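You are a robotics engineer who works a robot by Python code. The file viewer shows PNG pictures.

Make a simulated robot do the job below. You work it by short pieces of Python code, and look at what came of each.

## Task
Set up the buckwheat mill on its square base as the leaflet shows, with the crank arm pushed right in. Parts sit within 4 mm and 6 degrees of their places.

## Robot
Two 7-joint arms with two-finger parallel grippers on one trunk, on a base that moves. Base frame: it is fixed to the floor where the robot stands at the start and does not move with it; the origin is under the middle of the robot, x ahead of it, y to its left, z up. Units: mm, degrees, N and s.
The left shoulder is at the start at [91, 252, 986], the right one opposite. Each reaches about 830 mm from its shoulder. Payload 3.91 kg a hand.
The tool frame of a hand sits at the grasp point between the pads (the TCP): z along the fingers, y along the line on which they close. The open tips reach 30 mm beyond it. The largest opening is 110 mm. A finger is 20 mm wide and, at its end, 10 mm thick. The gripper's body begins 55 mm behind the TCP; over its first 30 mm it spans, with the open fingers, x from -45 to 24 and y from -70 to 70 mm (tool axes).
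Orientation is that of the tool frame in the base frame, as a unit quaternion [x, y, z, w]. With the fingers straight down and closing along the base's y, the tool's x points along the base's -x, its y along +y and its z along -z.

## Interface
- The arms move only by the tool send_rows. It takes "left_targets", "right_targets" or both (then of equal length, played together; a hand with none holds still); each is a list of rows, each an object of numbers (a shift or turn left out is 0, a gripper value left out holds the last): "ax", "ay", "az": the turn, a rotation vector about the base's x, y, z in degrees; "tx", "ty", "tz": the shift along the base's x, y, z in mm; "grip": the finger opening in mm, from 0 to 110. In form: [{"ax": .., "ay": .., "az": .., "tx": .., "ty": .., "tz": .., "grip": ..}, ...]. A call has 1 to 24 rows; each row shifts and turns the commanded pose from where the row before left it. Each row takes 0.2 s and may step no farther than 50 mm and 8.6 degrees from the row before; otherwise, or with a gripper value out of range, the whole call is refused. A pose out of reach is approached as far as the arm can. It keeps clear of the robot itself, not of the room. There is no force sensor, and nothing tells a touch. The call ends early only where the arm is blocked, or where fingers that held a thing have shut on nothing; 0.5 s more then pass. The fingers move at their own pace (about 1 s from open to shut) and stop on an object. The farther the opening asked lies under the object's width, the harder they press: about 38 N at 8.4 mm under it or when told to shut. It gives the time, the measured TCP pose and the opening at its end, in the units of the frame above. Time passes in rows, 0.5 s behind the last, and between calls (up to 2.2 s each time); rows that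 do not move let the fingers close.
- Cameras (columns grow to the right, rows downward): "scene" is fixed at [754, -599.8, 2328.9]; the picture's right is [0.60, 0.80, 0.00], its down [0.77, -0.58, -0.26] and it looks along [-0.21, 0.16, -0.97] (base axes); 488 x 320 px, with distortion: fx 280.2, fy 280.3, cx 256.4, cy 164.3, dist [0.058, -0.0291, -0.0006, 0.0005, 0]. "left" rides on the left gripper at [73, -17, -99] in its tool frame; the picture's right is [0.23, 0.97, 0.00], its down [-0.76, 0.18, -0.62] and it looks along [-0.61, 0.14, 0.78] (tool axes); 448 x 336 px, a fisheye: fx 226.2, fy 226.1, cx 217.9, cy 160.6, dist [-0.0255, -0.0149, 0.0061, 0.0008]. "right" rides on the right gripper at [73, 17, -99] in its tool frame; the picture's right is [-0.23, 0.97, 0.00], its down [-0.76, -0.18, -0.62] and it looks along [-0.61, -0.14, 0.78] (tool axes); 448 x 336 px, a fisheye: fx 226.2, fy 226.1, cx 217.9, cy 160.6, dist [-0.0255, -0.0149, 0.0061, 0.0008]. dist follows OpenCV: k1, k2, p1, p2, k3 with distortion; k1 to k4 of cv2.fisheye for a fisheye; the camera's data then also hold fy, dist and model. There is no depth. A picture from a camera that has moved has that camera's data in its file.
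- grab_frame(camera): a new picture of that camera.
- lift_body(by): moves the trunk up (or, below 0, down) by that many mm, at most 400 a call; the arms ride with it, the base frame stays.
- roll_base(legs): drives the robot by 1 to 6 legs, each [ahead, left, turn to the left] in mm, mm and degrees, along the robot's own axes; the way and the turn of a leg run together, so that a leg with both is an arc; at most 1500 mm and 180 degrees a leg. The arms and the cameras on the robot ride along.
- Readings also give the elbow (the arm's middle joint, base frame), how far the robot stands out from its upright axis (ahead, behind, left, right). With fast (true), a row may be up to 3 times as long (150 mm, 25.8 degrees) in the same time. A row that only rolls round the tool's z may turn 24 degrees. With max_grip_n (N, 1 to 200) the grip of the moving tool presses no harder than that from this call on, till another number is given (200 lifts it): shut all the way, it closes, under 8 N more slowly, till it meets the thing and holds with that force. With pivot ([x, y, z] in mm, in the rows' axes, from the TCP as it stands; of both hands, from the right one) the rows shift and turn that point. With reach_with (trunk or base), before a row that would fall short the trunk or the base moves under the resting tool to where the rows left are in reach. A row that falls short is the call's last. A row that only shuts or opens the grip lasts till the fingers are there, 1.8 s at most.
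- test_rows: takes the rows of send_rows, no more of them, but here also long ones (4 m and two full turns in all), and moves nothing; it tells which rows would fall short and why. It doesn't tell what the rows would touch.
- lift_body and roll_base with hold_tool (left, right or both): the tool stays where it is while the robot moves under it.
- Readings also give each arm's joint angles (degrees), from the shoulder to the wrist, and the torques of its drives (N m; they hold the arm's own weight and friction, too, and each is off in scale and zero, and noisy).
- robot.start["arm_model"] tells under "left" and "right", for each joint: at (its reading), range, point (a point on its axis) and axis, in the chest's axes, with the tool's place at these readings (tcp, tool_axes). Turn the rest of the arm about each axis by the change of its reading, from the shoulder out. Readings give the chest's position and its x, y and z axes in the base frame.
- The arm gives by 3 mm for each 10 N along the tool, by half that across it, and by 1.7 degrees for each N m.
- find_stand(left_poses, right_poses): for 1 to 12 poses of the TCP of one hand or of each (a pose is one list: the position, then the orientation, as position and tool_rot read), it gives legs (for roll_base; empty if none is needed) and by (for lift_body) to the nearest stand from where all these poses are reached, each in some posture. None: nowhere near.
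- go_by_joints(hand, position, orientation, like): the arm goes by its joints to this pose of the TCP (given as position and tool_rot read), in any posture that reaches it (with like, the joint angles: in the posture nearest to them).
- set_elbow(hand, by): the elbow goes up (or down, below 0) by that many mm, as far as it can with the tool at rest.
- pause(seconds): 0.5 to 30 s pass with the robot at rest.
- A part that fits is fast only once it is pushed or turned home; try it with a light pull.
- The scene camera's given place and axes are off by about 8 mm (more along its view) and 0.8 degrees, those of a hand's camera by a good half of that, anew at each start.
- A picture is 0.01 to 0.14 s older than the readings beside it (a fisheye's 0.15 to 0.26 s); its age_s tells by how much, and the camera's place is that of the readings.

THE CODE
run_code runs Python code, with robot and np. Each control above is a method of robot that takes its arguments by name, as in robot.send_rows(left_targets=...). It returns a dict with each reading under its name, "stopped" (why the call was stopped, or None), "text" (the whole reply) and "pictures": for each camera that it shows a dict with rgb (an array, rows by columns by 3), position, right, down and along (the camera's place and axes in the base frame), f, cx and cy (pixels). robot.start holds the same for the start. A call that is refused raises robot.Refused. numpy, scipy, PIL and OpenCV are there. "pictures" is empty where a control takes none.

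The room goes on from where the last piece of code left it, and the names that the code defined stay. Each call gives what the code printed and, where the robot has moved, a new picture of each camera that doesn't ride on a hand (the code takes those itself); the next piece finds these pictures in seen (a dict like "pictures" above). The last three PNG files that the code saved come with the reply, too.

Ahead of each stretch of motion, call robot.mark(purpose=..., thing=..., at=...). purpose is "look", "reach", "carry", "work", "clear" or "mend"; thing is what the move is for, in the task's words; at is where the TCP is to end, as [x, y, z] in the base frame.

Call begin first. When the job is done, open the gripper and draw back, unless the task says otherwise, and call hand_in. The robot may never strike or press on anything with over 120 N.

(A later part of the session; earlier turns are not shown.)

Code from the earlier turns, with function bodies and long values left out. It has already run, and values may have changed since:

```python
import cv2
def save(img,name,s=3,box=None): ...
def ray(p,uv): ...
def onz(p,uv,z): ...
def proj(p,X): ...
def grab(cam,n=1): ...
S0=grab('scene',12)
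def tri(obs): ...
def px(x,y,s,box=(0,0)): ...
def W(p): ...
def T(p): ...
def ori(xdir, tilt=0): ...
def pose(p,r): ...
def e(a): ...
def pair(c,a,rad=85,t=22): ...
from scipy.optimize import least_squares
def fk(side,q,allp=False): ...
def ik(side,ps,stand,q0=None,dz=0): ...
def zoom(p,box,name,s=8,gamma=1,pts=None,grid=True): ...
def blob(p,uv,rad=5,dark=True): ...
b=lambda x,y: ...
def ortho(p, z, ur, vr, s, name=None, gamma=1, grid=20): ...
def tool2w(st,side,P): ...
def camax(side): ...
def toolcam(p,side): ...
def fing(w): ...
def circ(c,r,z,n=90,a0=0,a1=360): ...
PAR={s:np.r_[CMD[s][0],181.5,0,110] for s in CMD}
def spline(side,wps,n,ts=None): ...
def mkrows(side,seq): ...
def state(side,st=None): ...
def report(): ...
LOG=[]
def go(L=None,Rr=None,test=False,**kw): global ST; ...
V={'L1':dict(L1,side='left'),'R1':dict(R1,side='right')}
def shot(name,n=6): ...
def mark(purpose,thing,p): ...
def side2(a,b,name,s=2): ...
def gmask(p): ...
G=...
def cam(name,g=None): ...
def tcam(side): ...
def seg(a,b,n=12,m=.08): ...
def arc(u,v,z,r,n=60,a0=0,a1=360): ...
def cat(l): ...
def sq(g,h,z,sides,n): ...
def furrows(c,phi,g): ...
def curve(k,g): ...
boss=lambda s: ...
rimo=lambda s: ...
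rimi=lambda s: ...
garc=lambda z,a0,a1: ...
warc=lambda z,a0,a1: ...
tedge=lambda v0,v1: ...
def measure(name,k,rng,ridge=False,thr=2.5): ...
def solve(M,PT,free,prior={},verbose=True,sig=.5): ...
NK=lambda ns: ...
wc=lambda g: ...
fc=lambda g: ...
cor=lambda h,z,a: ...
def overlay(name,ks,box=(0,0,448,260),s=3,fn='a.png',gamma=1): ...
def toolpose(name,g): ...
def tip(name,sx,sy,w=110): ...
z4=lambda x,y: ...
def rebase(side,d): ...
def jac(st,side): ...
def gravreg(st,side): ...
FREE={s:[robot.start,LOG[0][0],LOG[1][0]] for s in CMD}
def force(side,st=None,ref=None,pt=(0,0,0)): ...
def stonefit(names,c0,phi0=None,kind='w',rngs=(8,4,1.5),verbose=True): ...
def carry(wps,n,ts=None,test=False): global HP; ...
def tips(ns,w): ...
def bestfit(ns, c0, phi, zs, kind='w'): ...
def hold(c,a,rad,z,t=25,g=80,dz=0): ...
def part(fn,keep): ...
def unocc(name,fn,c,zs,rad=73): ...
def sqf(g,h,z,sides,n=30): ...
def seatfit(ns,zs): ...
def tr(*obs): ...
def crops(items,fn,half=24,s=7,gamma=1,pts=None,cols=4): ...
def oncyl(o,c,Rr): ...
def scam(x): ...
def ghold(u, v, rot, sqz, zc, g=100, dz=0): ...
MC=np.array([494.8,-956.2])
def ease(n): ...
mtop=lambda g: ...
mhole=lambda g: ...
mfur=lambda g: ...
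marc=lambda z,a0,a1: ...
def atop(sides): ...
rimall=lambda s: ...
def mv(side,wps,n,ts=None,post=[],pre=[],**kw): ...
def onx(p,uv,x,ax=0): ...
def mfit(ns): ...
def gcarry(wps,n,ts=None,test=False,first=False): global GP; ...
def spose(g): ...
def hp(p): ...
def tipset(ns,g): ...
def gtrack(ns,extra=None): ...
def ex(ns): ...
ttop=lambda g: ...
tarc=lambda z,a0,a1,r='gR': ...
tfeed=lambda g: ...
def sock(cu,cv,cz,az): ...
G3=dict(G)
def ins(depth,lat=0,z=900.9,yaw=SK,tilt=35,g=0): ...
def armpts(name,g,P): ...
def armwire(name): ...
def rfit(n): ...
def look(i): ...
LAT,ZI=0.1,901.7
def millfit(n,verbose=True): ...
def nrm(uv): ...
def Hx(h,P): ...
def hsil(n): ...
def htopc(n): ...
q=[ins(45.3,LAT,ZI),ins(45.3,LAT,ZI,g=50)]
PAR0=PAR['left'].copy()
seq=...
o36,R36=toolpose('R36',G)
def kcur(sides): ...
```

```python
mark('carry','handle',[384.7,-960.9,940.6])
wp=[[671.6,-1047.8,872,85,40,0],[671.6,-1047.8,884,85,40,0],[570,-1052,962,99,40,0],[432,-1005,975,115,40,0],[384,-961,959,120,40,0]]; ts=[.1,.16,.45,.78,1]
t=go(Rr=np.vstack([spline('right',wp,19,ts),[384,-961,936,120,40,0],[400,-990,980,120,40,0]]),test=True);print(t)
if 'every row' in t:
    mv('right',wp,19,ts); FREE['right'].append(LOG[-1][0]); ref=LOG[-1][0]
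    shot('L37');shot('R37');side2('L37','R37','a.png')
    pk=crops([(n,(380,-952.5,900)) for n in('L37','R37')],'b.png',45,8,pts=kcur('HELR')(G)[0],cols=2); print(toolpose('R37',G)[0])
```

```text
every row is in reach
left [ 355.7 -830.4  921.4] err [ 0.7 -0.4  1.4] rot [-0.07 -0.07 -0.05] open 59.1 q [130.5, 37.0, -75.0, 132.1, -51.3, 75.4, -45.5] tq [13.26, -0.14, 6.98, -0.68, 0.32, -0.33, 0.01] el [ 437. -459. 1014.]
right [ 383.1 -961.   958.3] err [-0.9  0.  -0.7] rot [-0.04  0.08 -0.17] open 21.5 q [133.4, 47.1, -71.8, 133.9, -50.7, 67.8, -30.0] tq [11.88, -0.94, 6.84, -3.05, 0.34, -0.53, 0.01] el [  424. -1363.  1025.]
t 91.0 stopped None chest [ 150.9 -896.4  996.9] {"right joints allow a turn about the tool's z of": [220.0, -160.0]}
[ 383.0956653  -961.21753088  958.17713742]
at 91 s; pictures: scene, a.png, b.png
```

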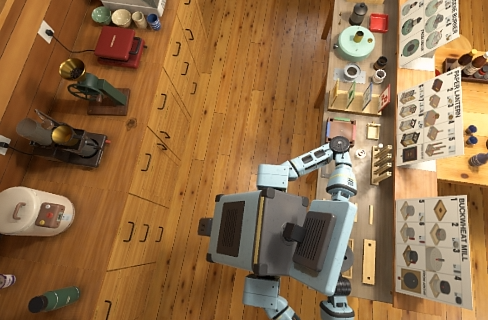

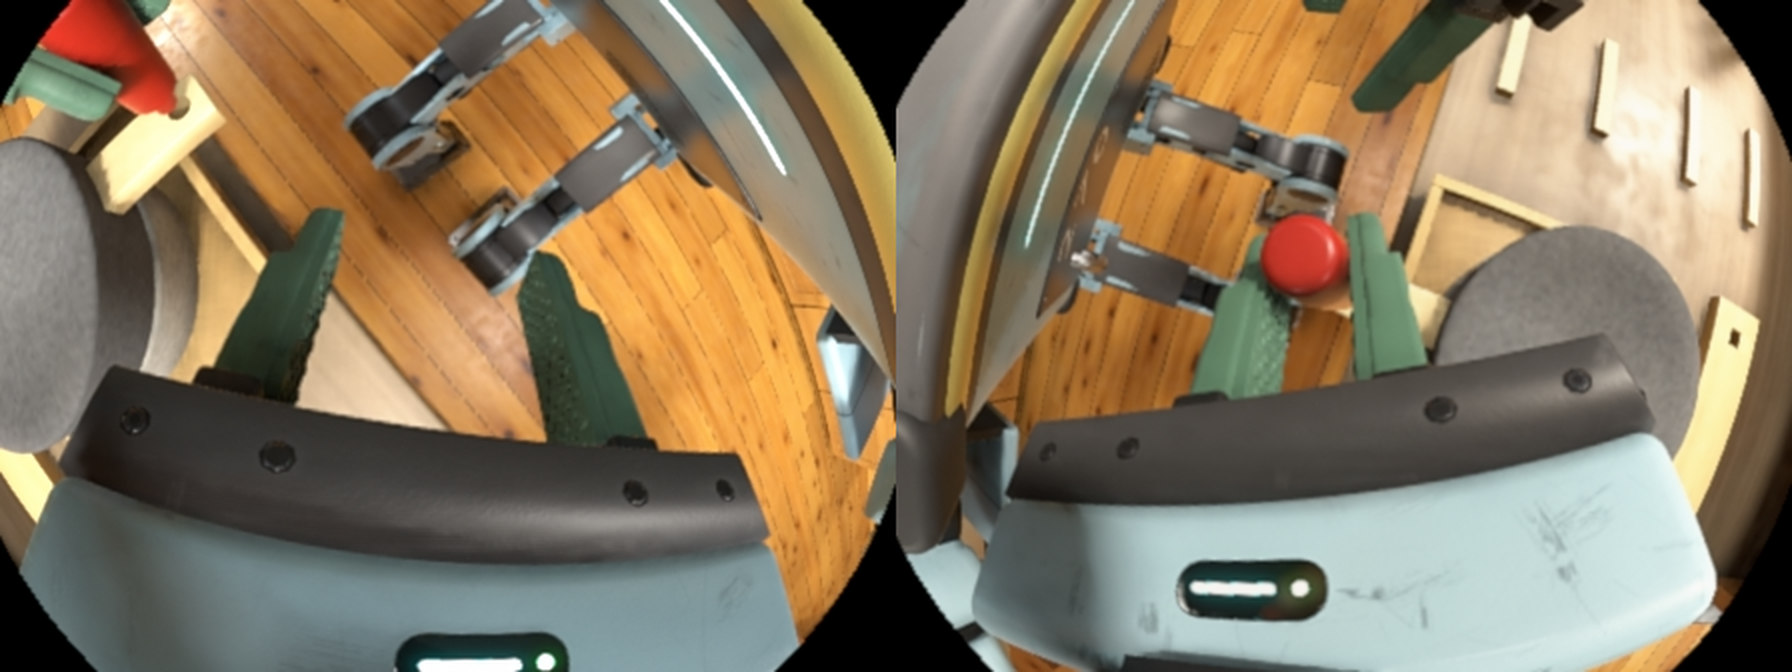

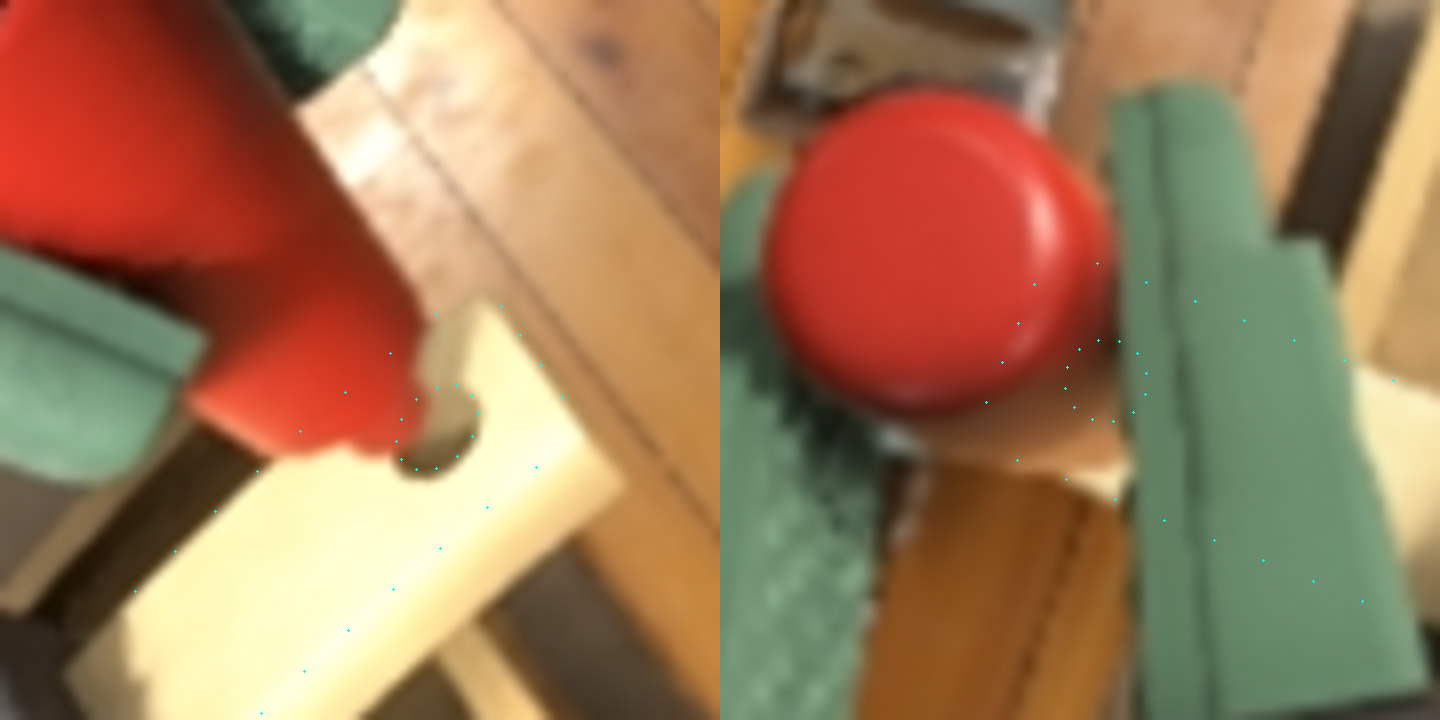

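```python
OCC=(898,870,848,820,800)
def both(i):
    l,r_=f'L{i}',f'R{i}'
    for rng in(3,1.5):
        M=[measure(l,k,rng,thr=1.5) for k in(kcur('El'),ttop,tarc('ti',95,160),marc('mb',110,160),lambda g:arc(g['ku'],g['kv'],g['kz'],5.2,6,80,200))]
        M+=[measure(r_,k,rng,thr=1.5) for k in(tarc('tz2',-20,150),unocc(r_,rimall('L'),MC,OCC),unocc(r_,lambda g:sqf(g,'ri','rz','LN',20),(470,-990),OCC,100),tedge(-880,-700))]
        solve(M,[],NK([l,r_]),{k:(0,1.) for k in NK([l,r_]) if int(k[-1])<3},verbose=False)
    print(toolpose(l,G)[0].round(2),toolpose(r_,G)[0].round(2))
both(37)
G.update(pu=379,pv=-952.8,pz=900.3,pr=9.,pl=12,pq=4.7)
sho=lambda a0,a1:(lambda g:arc(g['pu'],g['pv'],g['pz'],g['pr'],5,a0,a1)); peg=lambda g:arc(g['pu'],g['pv'],g['pz']-g['pl'],g['pq'],8,40,200)
for rng in(3,2,1.5):
    M=[measure('L37',k,rng) for k in(sho(25,70),sho(160,205),peg)]; V['R37']['mask'][140:160,200:222]=False; M+=[measure('R37',sho(-100,-30),rng)]
    solve(M,[],['pu','pv','pz','pr','pl','pq'],dict(pz=(toolpose('R37',G)[0][2]-58.2,1),pr=(9,.4),pq=(4.7,.4)),verbose=rng<2)
pk=crops([(n,(380,-952.5,895)) for n in('L37','R37')],'b.png',25,14,pts=np.vstack([circ((G['ku'],G['kv']),5.2,G['kz'],16),circ((G['pu'],G['pv']),G['pr'],G['pz'],30),circ((G['pu'],G['pv']),G['pq'],G['pz']-G['pl'],16)]),cols=2)
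save(np.hstack([V[n]['rgb'][95:170,170:245] for n in('R36','R37')]),'a.png',8)
```

```text
[ 355.61 -831.27  921.44] [ 384.29 -961.14  959.86]
cost 4.3 21 pu=381.13(0.18) pv=-954.85(0.36) pz=901.81(0.75) pr=9.29(0.18) pl=22.82(1.01) pq=4.67(0.39)
at 91 s; pictures: b.png, a.png
```

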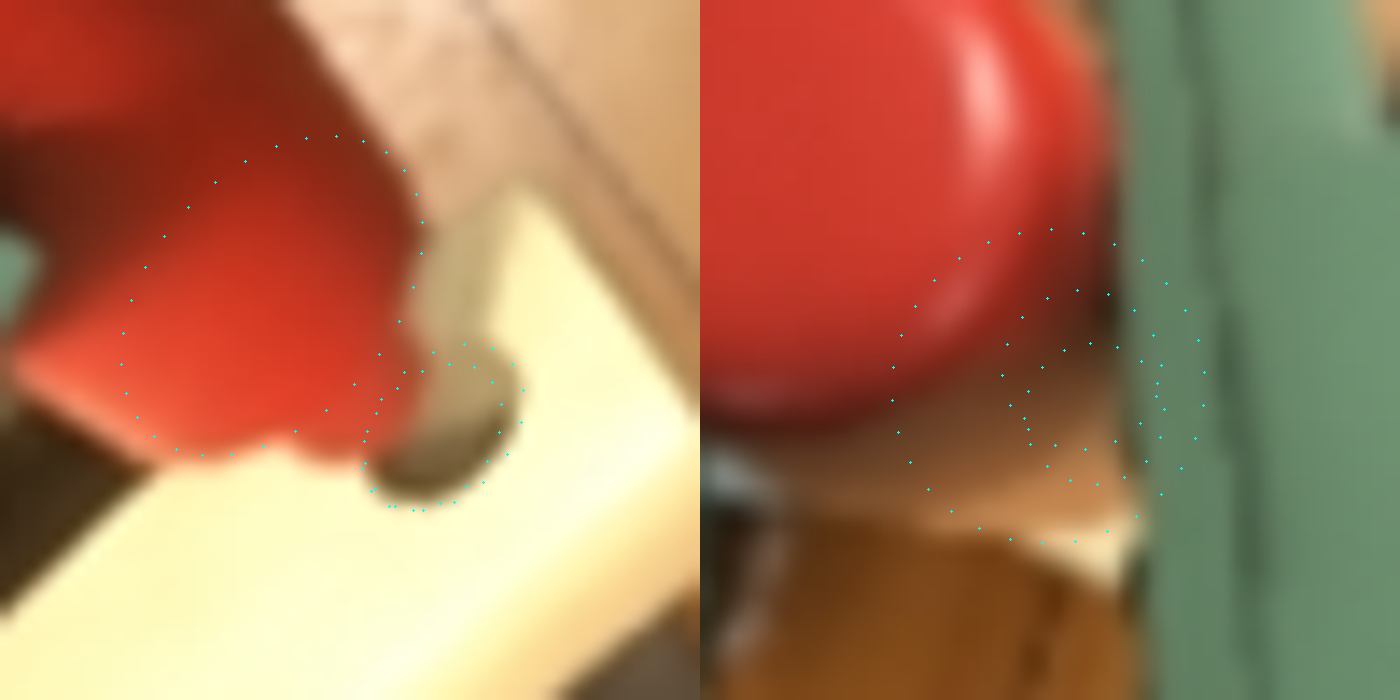

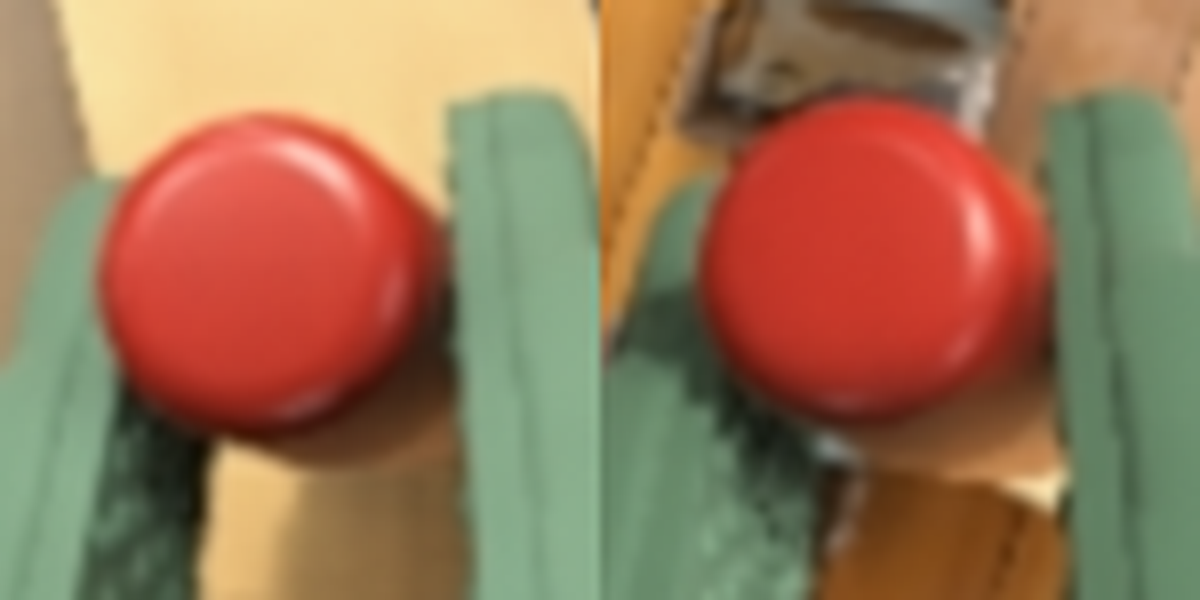

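```python
shp=[pk(*xy) for xy in[(165,463),(205,463),(250,451),(422,245),(412,290)]]; pgp=[pk(*xy) for xy in[(305,454),(345,463),(385,452),(413,420),(424,380)]]; shr=[pk(*xy) for xy in[(1010,529),(1060,529),(1110,520),(1135,511)]]
tp=lambda n,l,off:[(n,px(x-off,y,8,(170,95))) for x,y in l]
top36=tp('R36',[(98,280),(145,165),(260,113),(140,390),(250,438)],0); top37=tp('R37',[(699,265),(745,150),(862,96),(742,375),(850,423)],600)
def cres(os,c,r_): return [np.hypot(*(T(onz(cam(n),uv,c[2])[0])-c)[:2])-r_ for n,uv in os]
s0=least_squares(lambda x:cres(top36,np.array([x[0],x[1],866.]),x[2]),[673,-1037,10.5]); print('top in rack',s0.x,R36.T@(np.r_[s0.x[:2],866]-o36))
def hf(x):
    c=x[:3]; ax=np.array([x[3],x[4],1.])
    return np.r_[np.array(cres(shp,c,x[5])+cres(shr,c,x[5])+cres(pgp,c-x[6]*ax,x[7])+cres(top37,c+68.5*ax,s0.x[2]))/.3,(c[2]-(toolpose('R37',G)[0][2]-58.2))/1.2,(x[5]-9)/.5,(x[7]-4.7)/.4]
s=least_squares(hf,[380,-953,901,0,0,9,12,4.7]); print(s.x.round(3),s.fun.round(1)); print('tip',s.x[:3]-s.x[6]*np.r_[s.x[3:5],1],'hole',G['ku'],G['kv'],G['kz'])
print(np.sqrt(np.diag(np.linalg.inv(s.jac.T@s.jac))).round(2))
```

```text
top in rack [  671.99987068 -1037.07172309    10.82933104] [14.8141934  -0.10881698 -2.51907434]
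[ 381.35  -954.021  902.807   -0.034    0.034    9.344   14.292    4.468] [ 1.2 -0.2 -1.2  0.5  0.2  0.5 -0.6 -0.3  0.3 -0.  -0.5  0.8  0.3 -0.9 -0.1  0.   0.3  0.   0.3  1.   0.7 -0.6]
tip [ 381.8350666  -954.49982156  888.51492725] hole 379.8690714714091 -952.5133033166614 882.3460069277883
[0.14 0.22 0.71 0.01 0.   0.21 0.65 0.25]
at 91 s; pictures: none, as the robot has not moved
```

```python
hx=lambda z,du=0,dv=0,g=0:[383.7+du,-961.4+dv,z,120,42.6,g]
mv('right',[hx(955),hx(949)],5,[.55,1]); print(force('right',ref=ref,pt=(-42,0,57)))
shot('L38');shot('R38'); both(38)
pk=crops([(n,(380,-952.5,895)) for n in('L38','R38')],'b.png',25,14,pts=circ((G['ku'],G['kv']),5.2,G['kz'],16),cols=2)
```

```text
left [ 355.7 -830.3  921.3] err [ 0.7 -0.3  1.3] rot [-0.07 -0.07 -0.05] open 59.1 q [130.5, 37.0, -75.0, 132.1, -51.3, 75.4, -45.5] tq [13.5, -0.28, 7.04, -0.76, 0.34, -0.35, 0.03] el [ 437. -459. 1014.]
right [ 384.1 -962.1  948.5] err [ 0.4 -0.7 -0.5] rot [-0.32  0.02 -0.25] open 21.5 q [130.7, 48.5, -71.9, 134.8, -51.2, 66.1, -31.8] tq [11.83, -0.17, 6.6, -2.31, 0.24, -0.57, -0.05] el [  419. -1369.  1012.]
t 92.3 stopped None chest [ 150.9 -896.4  996.9] {"right joints allow a turn about the tool's z of": [230.0, -160.0]}
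(array([ 0.1,  0.5, -1.1]), array([ 0.22,  0.72, -0.02,  0.38, -0.01, -0.03, -0.04]))
[ 355.53 -831.19  921.58] [ 384.23 -961.88  949.99]
at 92 s; pictures: scene, b.png
```

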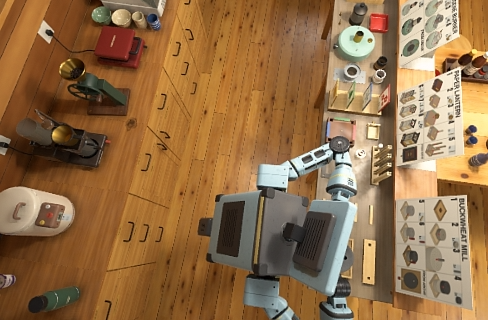

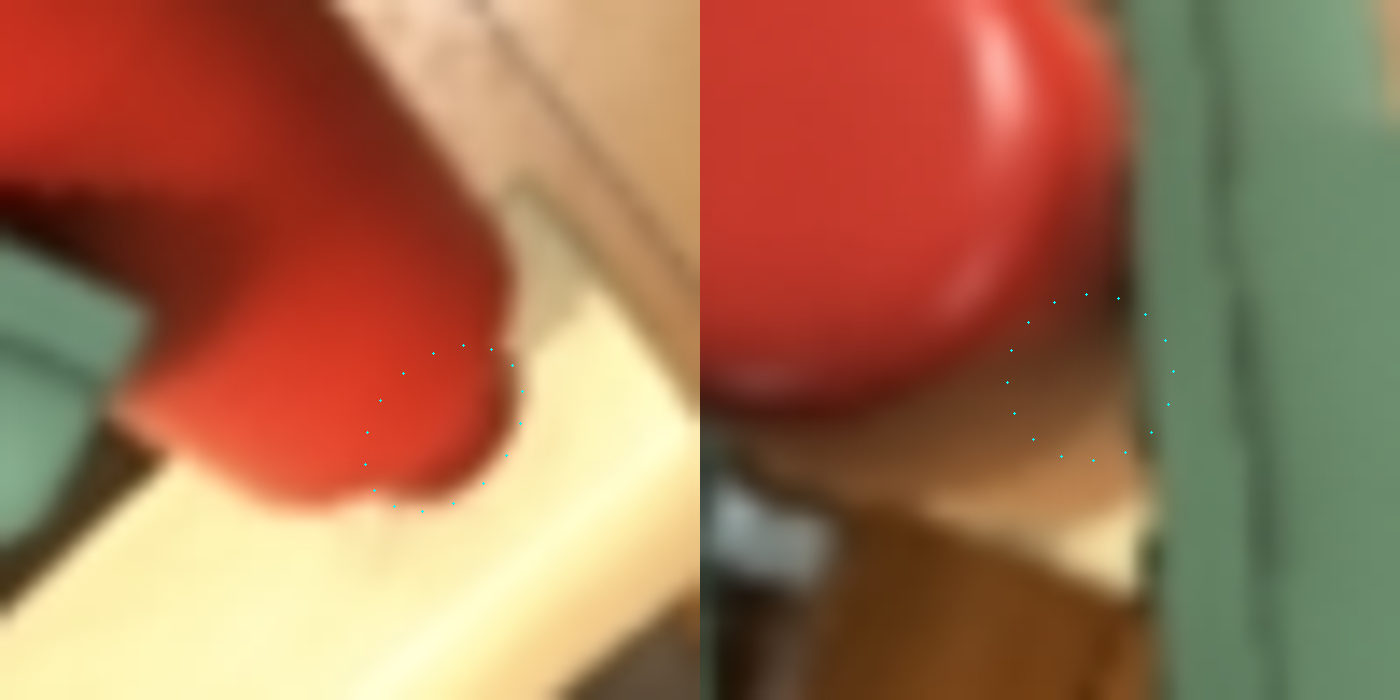

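```python
mark('work','handle',[384.7,-961,940])
mv('right',[hx(943.5,0,.4)],3); f=force('right',ref=ref,pt=(-42,0,57)); print(f)
if f[0][2]>-7:
    mv('right',[hx(936,0,.4)],3); print(force('right',ref=ref,pt=(-33,0,48)))
shot('L39');shot('R39')
pk=crops([(n,(380,-952.5,895)) for n in('L39','R39')],'b.png',35,10,pts=np.vstack([circ((G['ku'],G['kv']),9.2,G['kz'],24),kcur('El')(G)[0]]),cols=2)
```

```text
left [ 355.7 -830.3  921.3] err [ 0.7 -0.3  1.3] rot [-0.07 -0.07 -0.05] open 59.1 q [130.5, 37.0, -75.0, 132.1, -51.3, 75.4, -45.5] tq [13.59, -0.52, 7.0, -0.7, 0.34, -0.34, 0.02] el [ 437. -459. 1014.]
right [ 384.1 -960.6  944.7] err [0.4 0.4 1.2] rot [-0.29 -0.01 -0.14] open 21.5 q [130.2, 48.4, -72.3, 135.0, -52.1, 65.7, -31.8] tq [11.57, 0.21, 6.64, -1.79, 0.25, -0.61, -0.07] el [  422. -1368.  1011.]
t 93.3 stopped None chest [ 151.  -896.3  996.9] {"right joints allow a turn about the tool's z of": [230.0, -160.0]}
(array([-0.2,  0.9, -1.6]), array([ 0.07,  1.19,  0.12,  0.68, -0.03, -0.05, -0.07]))
left [ 355.7 -830.3  921.3] err [ 0.7 -0.3  1.3] rot [-0.07 -0.07 -0.05] open 59.1 q [130.5, 37.0, -75.0, 132.1, -51.3, 75.4, -45.5] tq [13.45, -0.15, 6.98, -0.61, 0.31, -0.35, 0.02] el [ 437. -459. 1014.]
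right [ 384.1 -961.3  937.3] err [ 0.4 -0.3  1.3] rot [-0.21  0.05 -0.14] open 21.5 q [129.4, 48.6, -72.8, 135.5, -53.1, 65.3, -32.1] tq [11.07, -0.09, 6.37, -1.65, 0.18, -0.6, -0.03] el [  422. -1369.  1007.]
t 94.2 stopped None chest [ 151.  -896.3  996.9] {"right joints allow a turn about the tool's z of": [230.0, -160.0]}
(array([-0.3,  1.7, -2.8]), array([-0.14,  1.02,  0.15,  0.56, -0.04, -0.05, -0.02]))
at 94 s; pictures: scene, b.png
```

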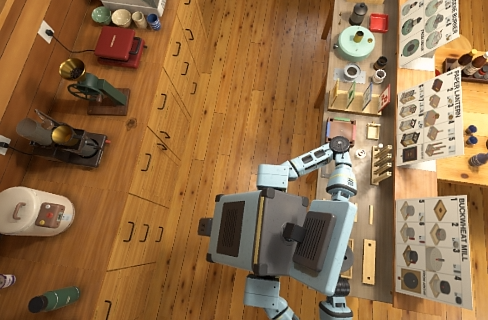

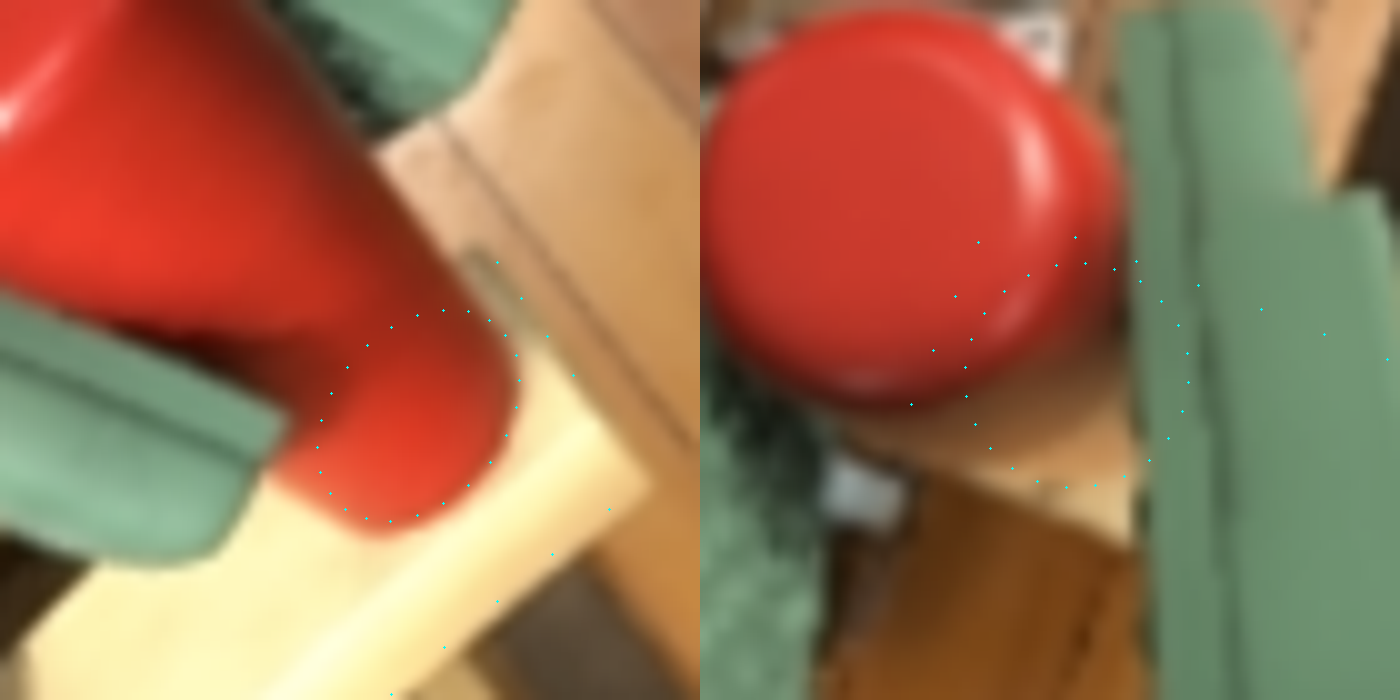

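```python
mv('right',[hx(932.5,0,.2)],2); print(force('right',ref=ref,pt=(-33,0,48)))
shot('L40');shot('R40')
save(np.hstack([V[n]['rgb'][10:125,30:125] for n in('L34','L39','L40')]).clip(0,255)**1.4/255**.4,'a.png',5)
```

```text
left [ 355.3 -830.3  921.5] err [ 0.3 -0.3  1.5] rot [-0.07 -0.07 -0.05] open 59.1 q [130.5, 37.0, -75.0, 132.1, -51.3, 75.4, -45.5] tq [12.99, -0.09, 7.0, -0.66, 0.27, -0.37, 0.04] el [ 437. -459. 1014.]
right [ 384.3 -961.   937.2] err [0.6 0.2 4.7] rot [-0.08  0.06 -0.28] open 21.5 q [129.1, 48.8, -72.8, 135.6, -53.3, 65.1, -32.2] tq [9.16, 0.19, 3.6, -0.53, -0.7, 0.51, -0.09] el [  421. -1373.  1008.]
t 94.8 stopped None chest [ 150.4 -896.3  997.1] {"right joints allow a turn about the tool's z of": [230.0, -150.0]}
(array([  0.5,   1.8, -13. ]), array([ 0.03,  1.24,  0.18,  0.79, -0.06, -0.06, -0.05]))
at 95 s; pictures: scene, a.png
```

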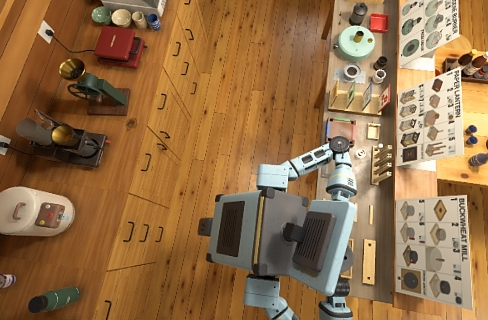

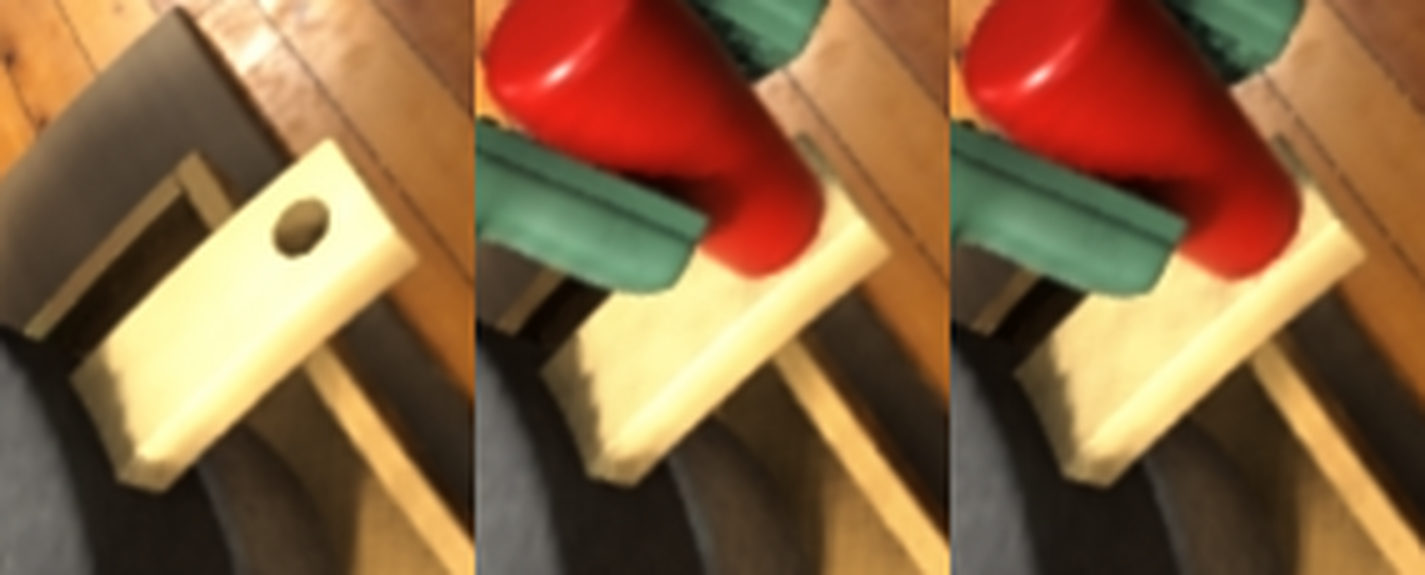

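```python
mark('clear','handle',[440,-1095,985])
q=[hx(936.3,0,.2),hx(936.3,0,.2,g=55)]
PAR0=PAR['right'].copy(); PAR['right']=np.array(q[-1],float)
seq=np.vstack([q,spline('right',[[401,-992,968,120,42.6,60],[440,-1095,985,108,42.6,70]],9,[.4,1])]); PAR['right']=PAR0
go(Rr=seq)
shot('L41',10);shot('R41',10);side2('L41','R41','a.png')
for rng in(3.5,1.5):
    M=[measure('L41',k,rng,thr=1.5) for k in(kcur('El'),ttop,tarc('ti',95,160),unocc('L41',lambda g:sqf(g,'ri','rz','R',20),MC,OCC),marc('mb',110,160),tedge(-860,-760))]
    M+=[measure('R41',k,rng,thr=1.5) for k in(kcur('Rr'),ttop,tfeed,tarc('ti',-160,-50),marc('mb',-150,-70),unocc('R41',rimall('FN'),MC,OCC),unocc('R41',lambda g:sqf(g,'ri','rz','FR',20),MC,OCC))]
    solve(M,[],NK(['L41','R41'])+['tu2','tv2','tz2','ti','mu','mv','mb','ku','kv','kz','kyaw'],verbose=rng<2)
print('base',G['bu'],G['bv'],G['byaw'],'r',np.hypot(G['ku']-G['tu2'],G['kv']-G['tv2']))
hm=[lambda g:arc(g['ku'],g['kv'],g['kz'],9.2,16),lambda g:arc(g['ku'],g['kv'],g['kz']+69,10.8,16)]
overlay('R41',[ttop,tarc('ti',-180,0),marc('mb',-170,-40),rimall('FRN'),kcur('ELRr')]+hm,(60,0,400,190),4,'b.png',.8)
overlay('L41',[ttop,tarc('ti',90,200),marc('mb',100,180),rimall('RN'),kcur('ELRl')]+hm,(0,0,200,240),4,'c.png',.8)
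```

```text
left [ 355.6 -830.4  921.4] err [ 0.6 -0.4  1.4] rot [-0.07 -0.07 -0.05] open 59.1 q [130.4, 37.1, -75.1, 132.2, -51.4, 75.4, -45.6] tq [13.64, -0.78, 7.07, -0.79, 0.32, -0.3, 0.03] el [ 437. -455. 1012.]
right [  440.1 -1096.4   985.3] err [ 0.1 -1.4  0.3] rot [ 0.06 -0.14 -0.15] open 69.5 q [128.1, 71.1, -63.9, 126.2, -42.1, 81.2, -44.2] tq [9.43, -0.5, 6.63, -2.33, 0.37, -0.4, -0.09] el [  316. -1448.  1000.]
t 97.8 stopped None chest [ 152.1 -895.2  998.3] {"right joints allow a turn about the tool's z of": [220.0, -150.0]}
cost 71.1 232 tu2=495.79(0.21) tv2=-956.97(0.22) tz2=897.28(0.37) ti=847.19(0.61) mu=492.72(0.95) mv=-956.99(0.44) mb=796.64(2.14) ku=378.45(0.34) kv=-952.02(0.32) kz=881.87(0.46) kyaw=177.64(0.80)
base 493.79941216228565 -956.0499930999324 -0.6344231184647157 r 117.44309477917619
at 98 s; pictures: scene, a.png, b.png, c.png
```

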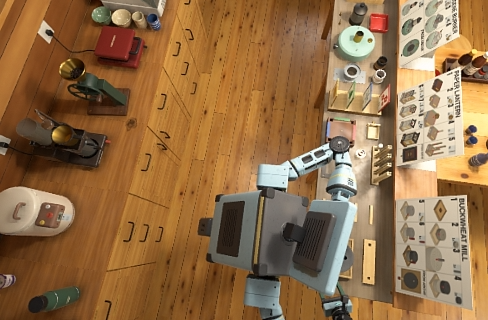

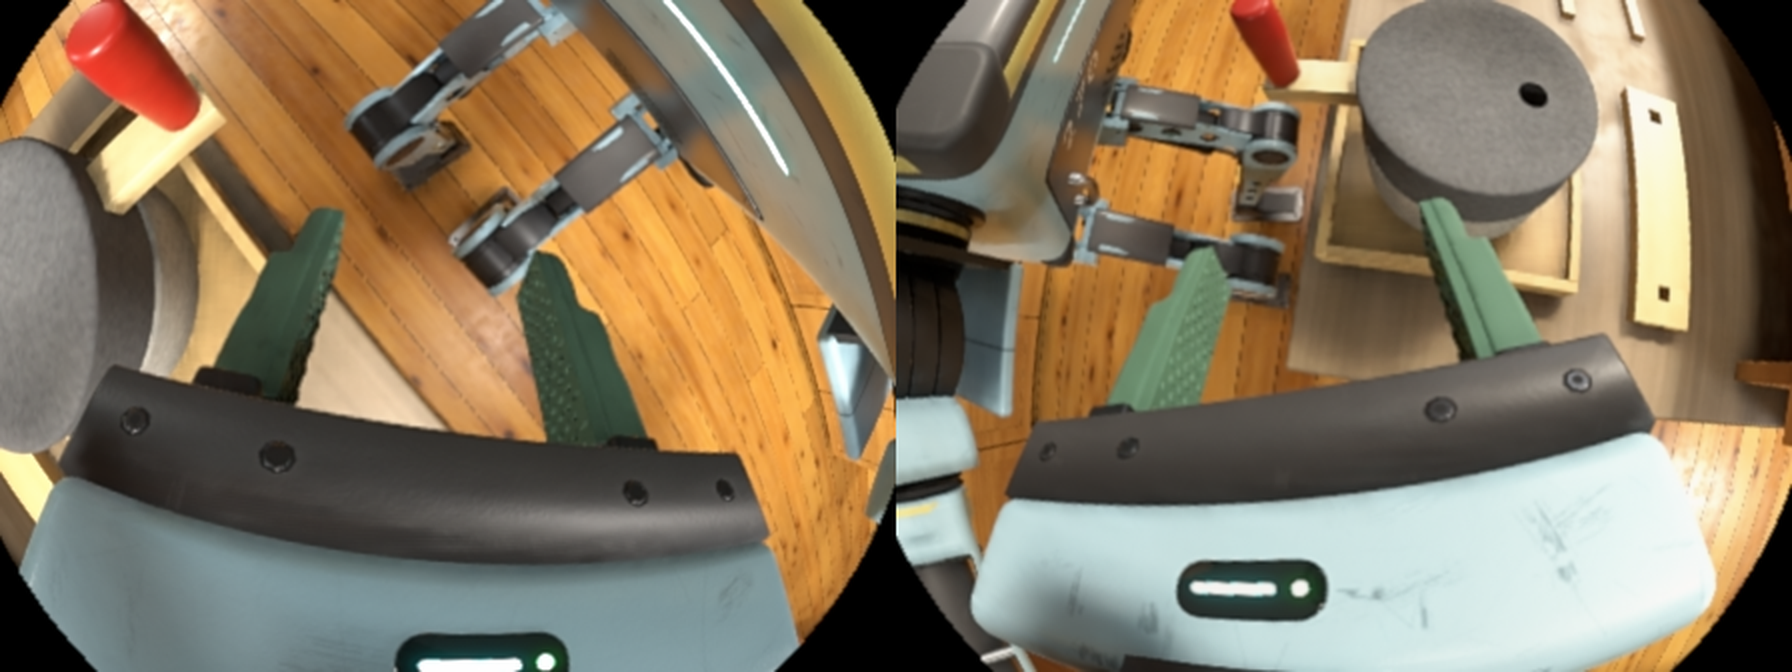

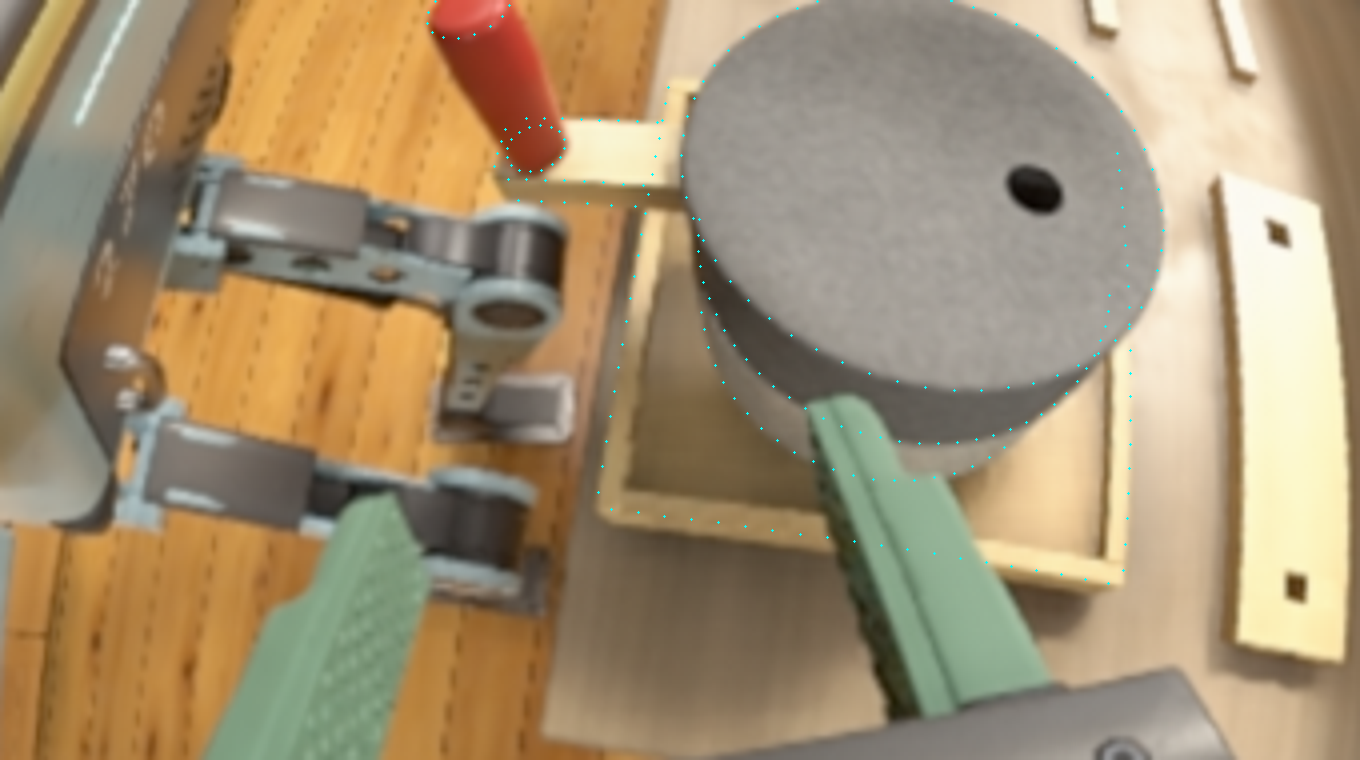

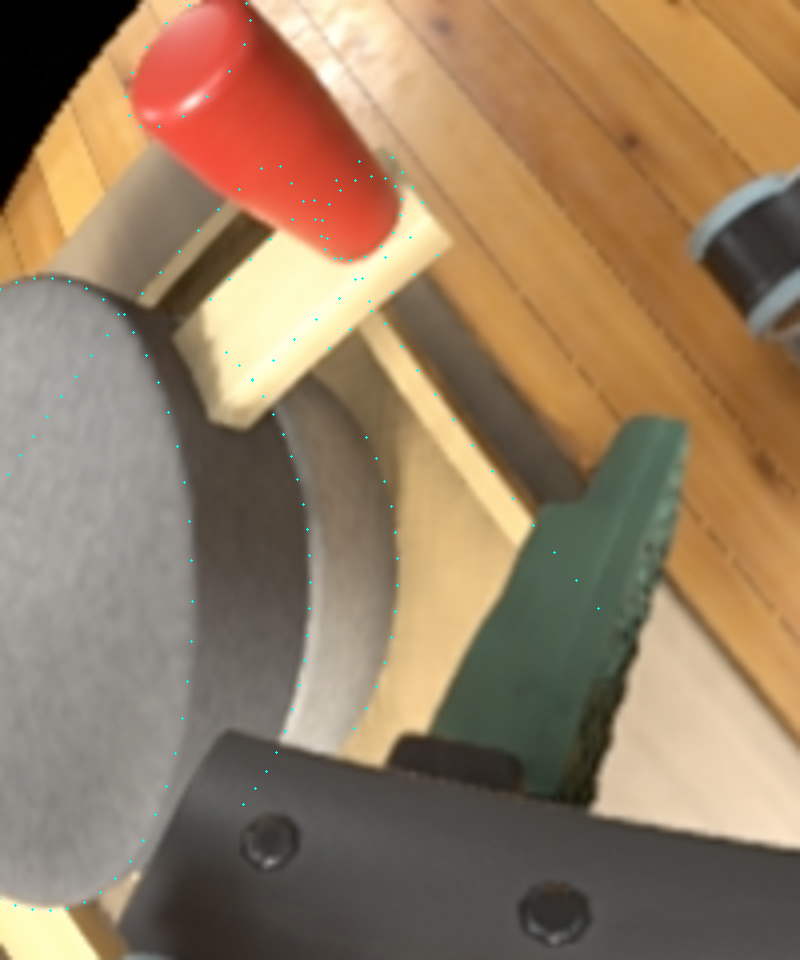

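```python
def flow(a,b,pts,w=13):
    g=lambda n:V[n]['rgb'].mean(2).astype(np.uint8); P=np.float32(pts).reshape(-1,1,2)
    return (cv2.calcOpticalFlowPyrLK(g(a),g(b),P,None,winSize=(w,w),maxLevel=1)[0]-P).reshape(-1,2).round(2).tolist()
pts=[(112,60),(44,84),(57,106),(36,76)]
print('arm end, socket corner x2, stone/rim')
for a_,b_ in(('L34','L37'),('L37','L41'),('L34','L41')): print(a_,b_,flow(a_,b_,pts,11))
S3=grab('scene',8); save(np.hstack([S0['rgb'][:,300:],S3['rgb'][:,300:]]),'a.png',3.5)
```

```text
arm end, socket corner x2, stone/rim
L34 L37 [[-0.3199999928474426, -1.0399999618530273], [-0.6100000143051147, -1.4600000381469727], [-1.3899999856948853, -1.059999942779541], [-0.550000011920929, -1.440000057220459]]
L37 L41 [[-0.1899999976158142, -0.03999999910593033], [0.14000000059604645, -0.0], [0.17000000178813934, -0.15000000596046448], [0.27000001072883606, 0.25999999046325684]]
L34 L41 [[-0.5400000214576721, -1.1200000047683716], [-0.47999998927116394, -1.4600000381469727], [-1.2300000190734863, -1.2000000476837158], [-0.3199999928474426, -1.2000000476837158]]
at 98 s; pictures: a.png
```

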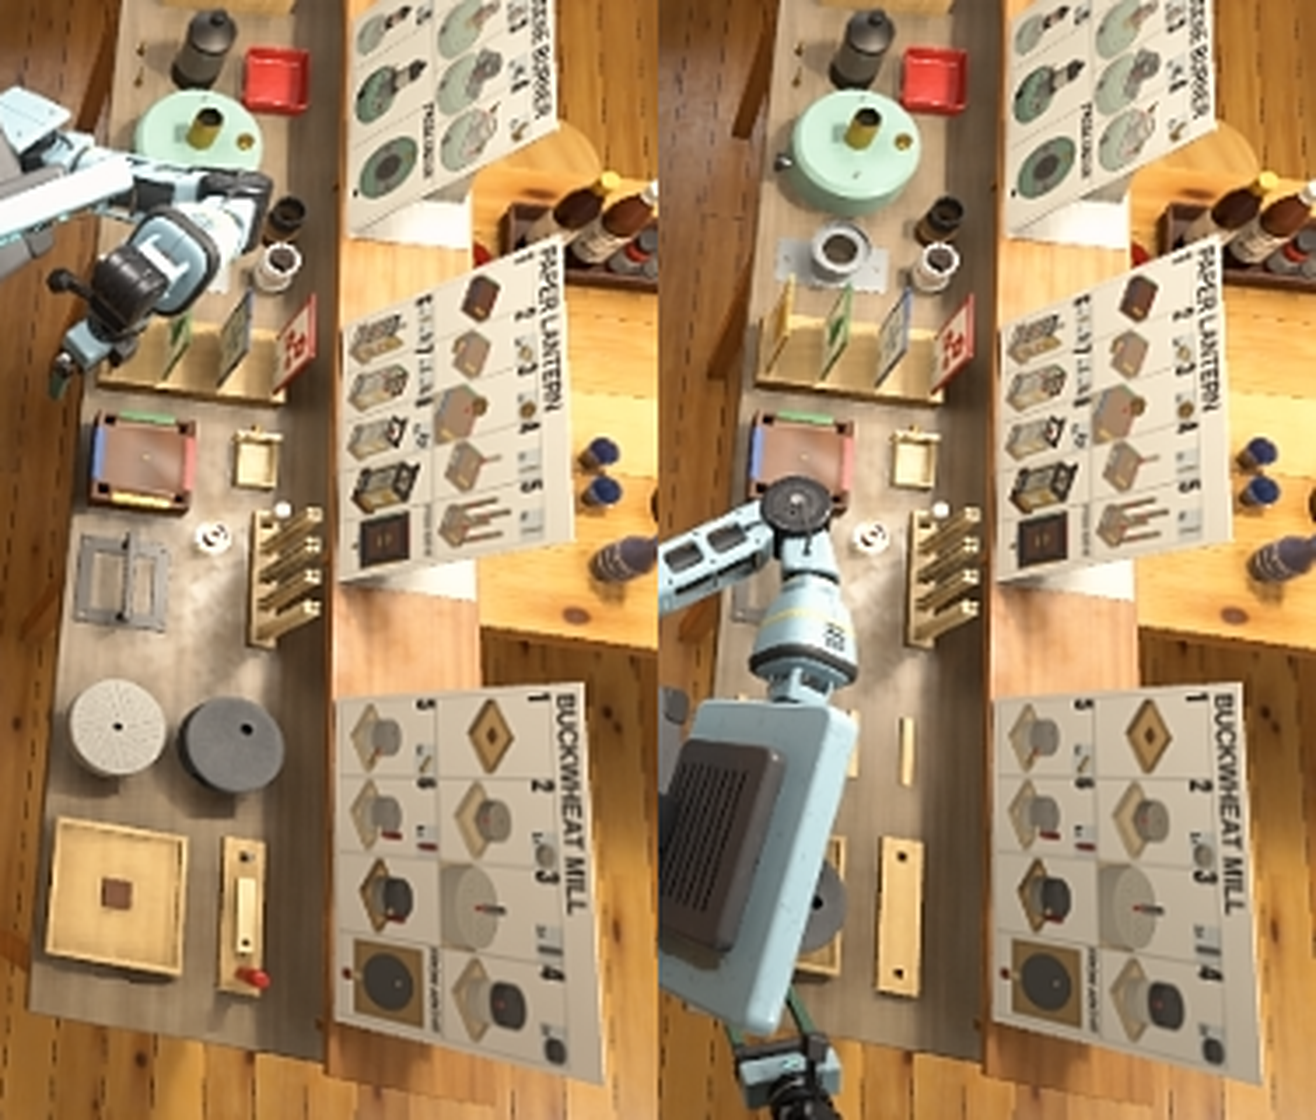

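Request:
hand_in()

```text
Handed in.
```

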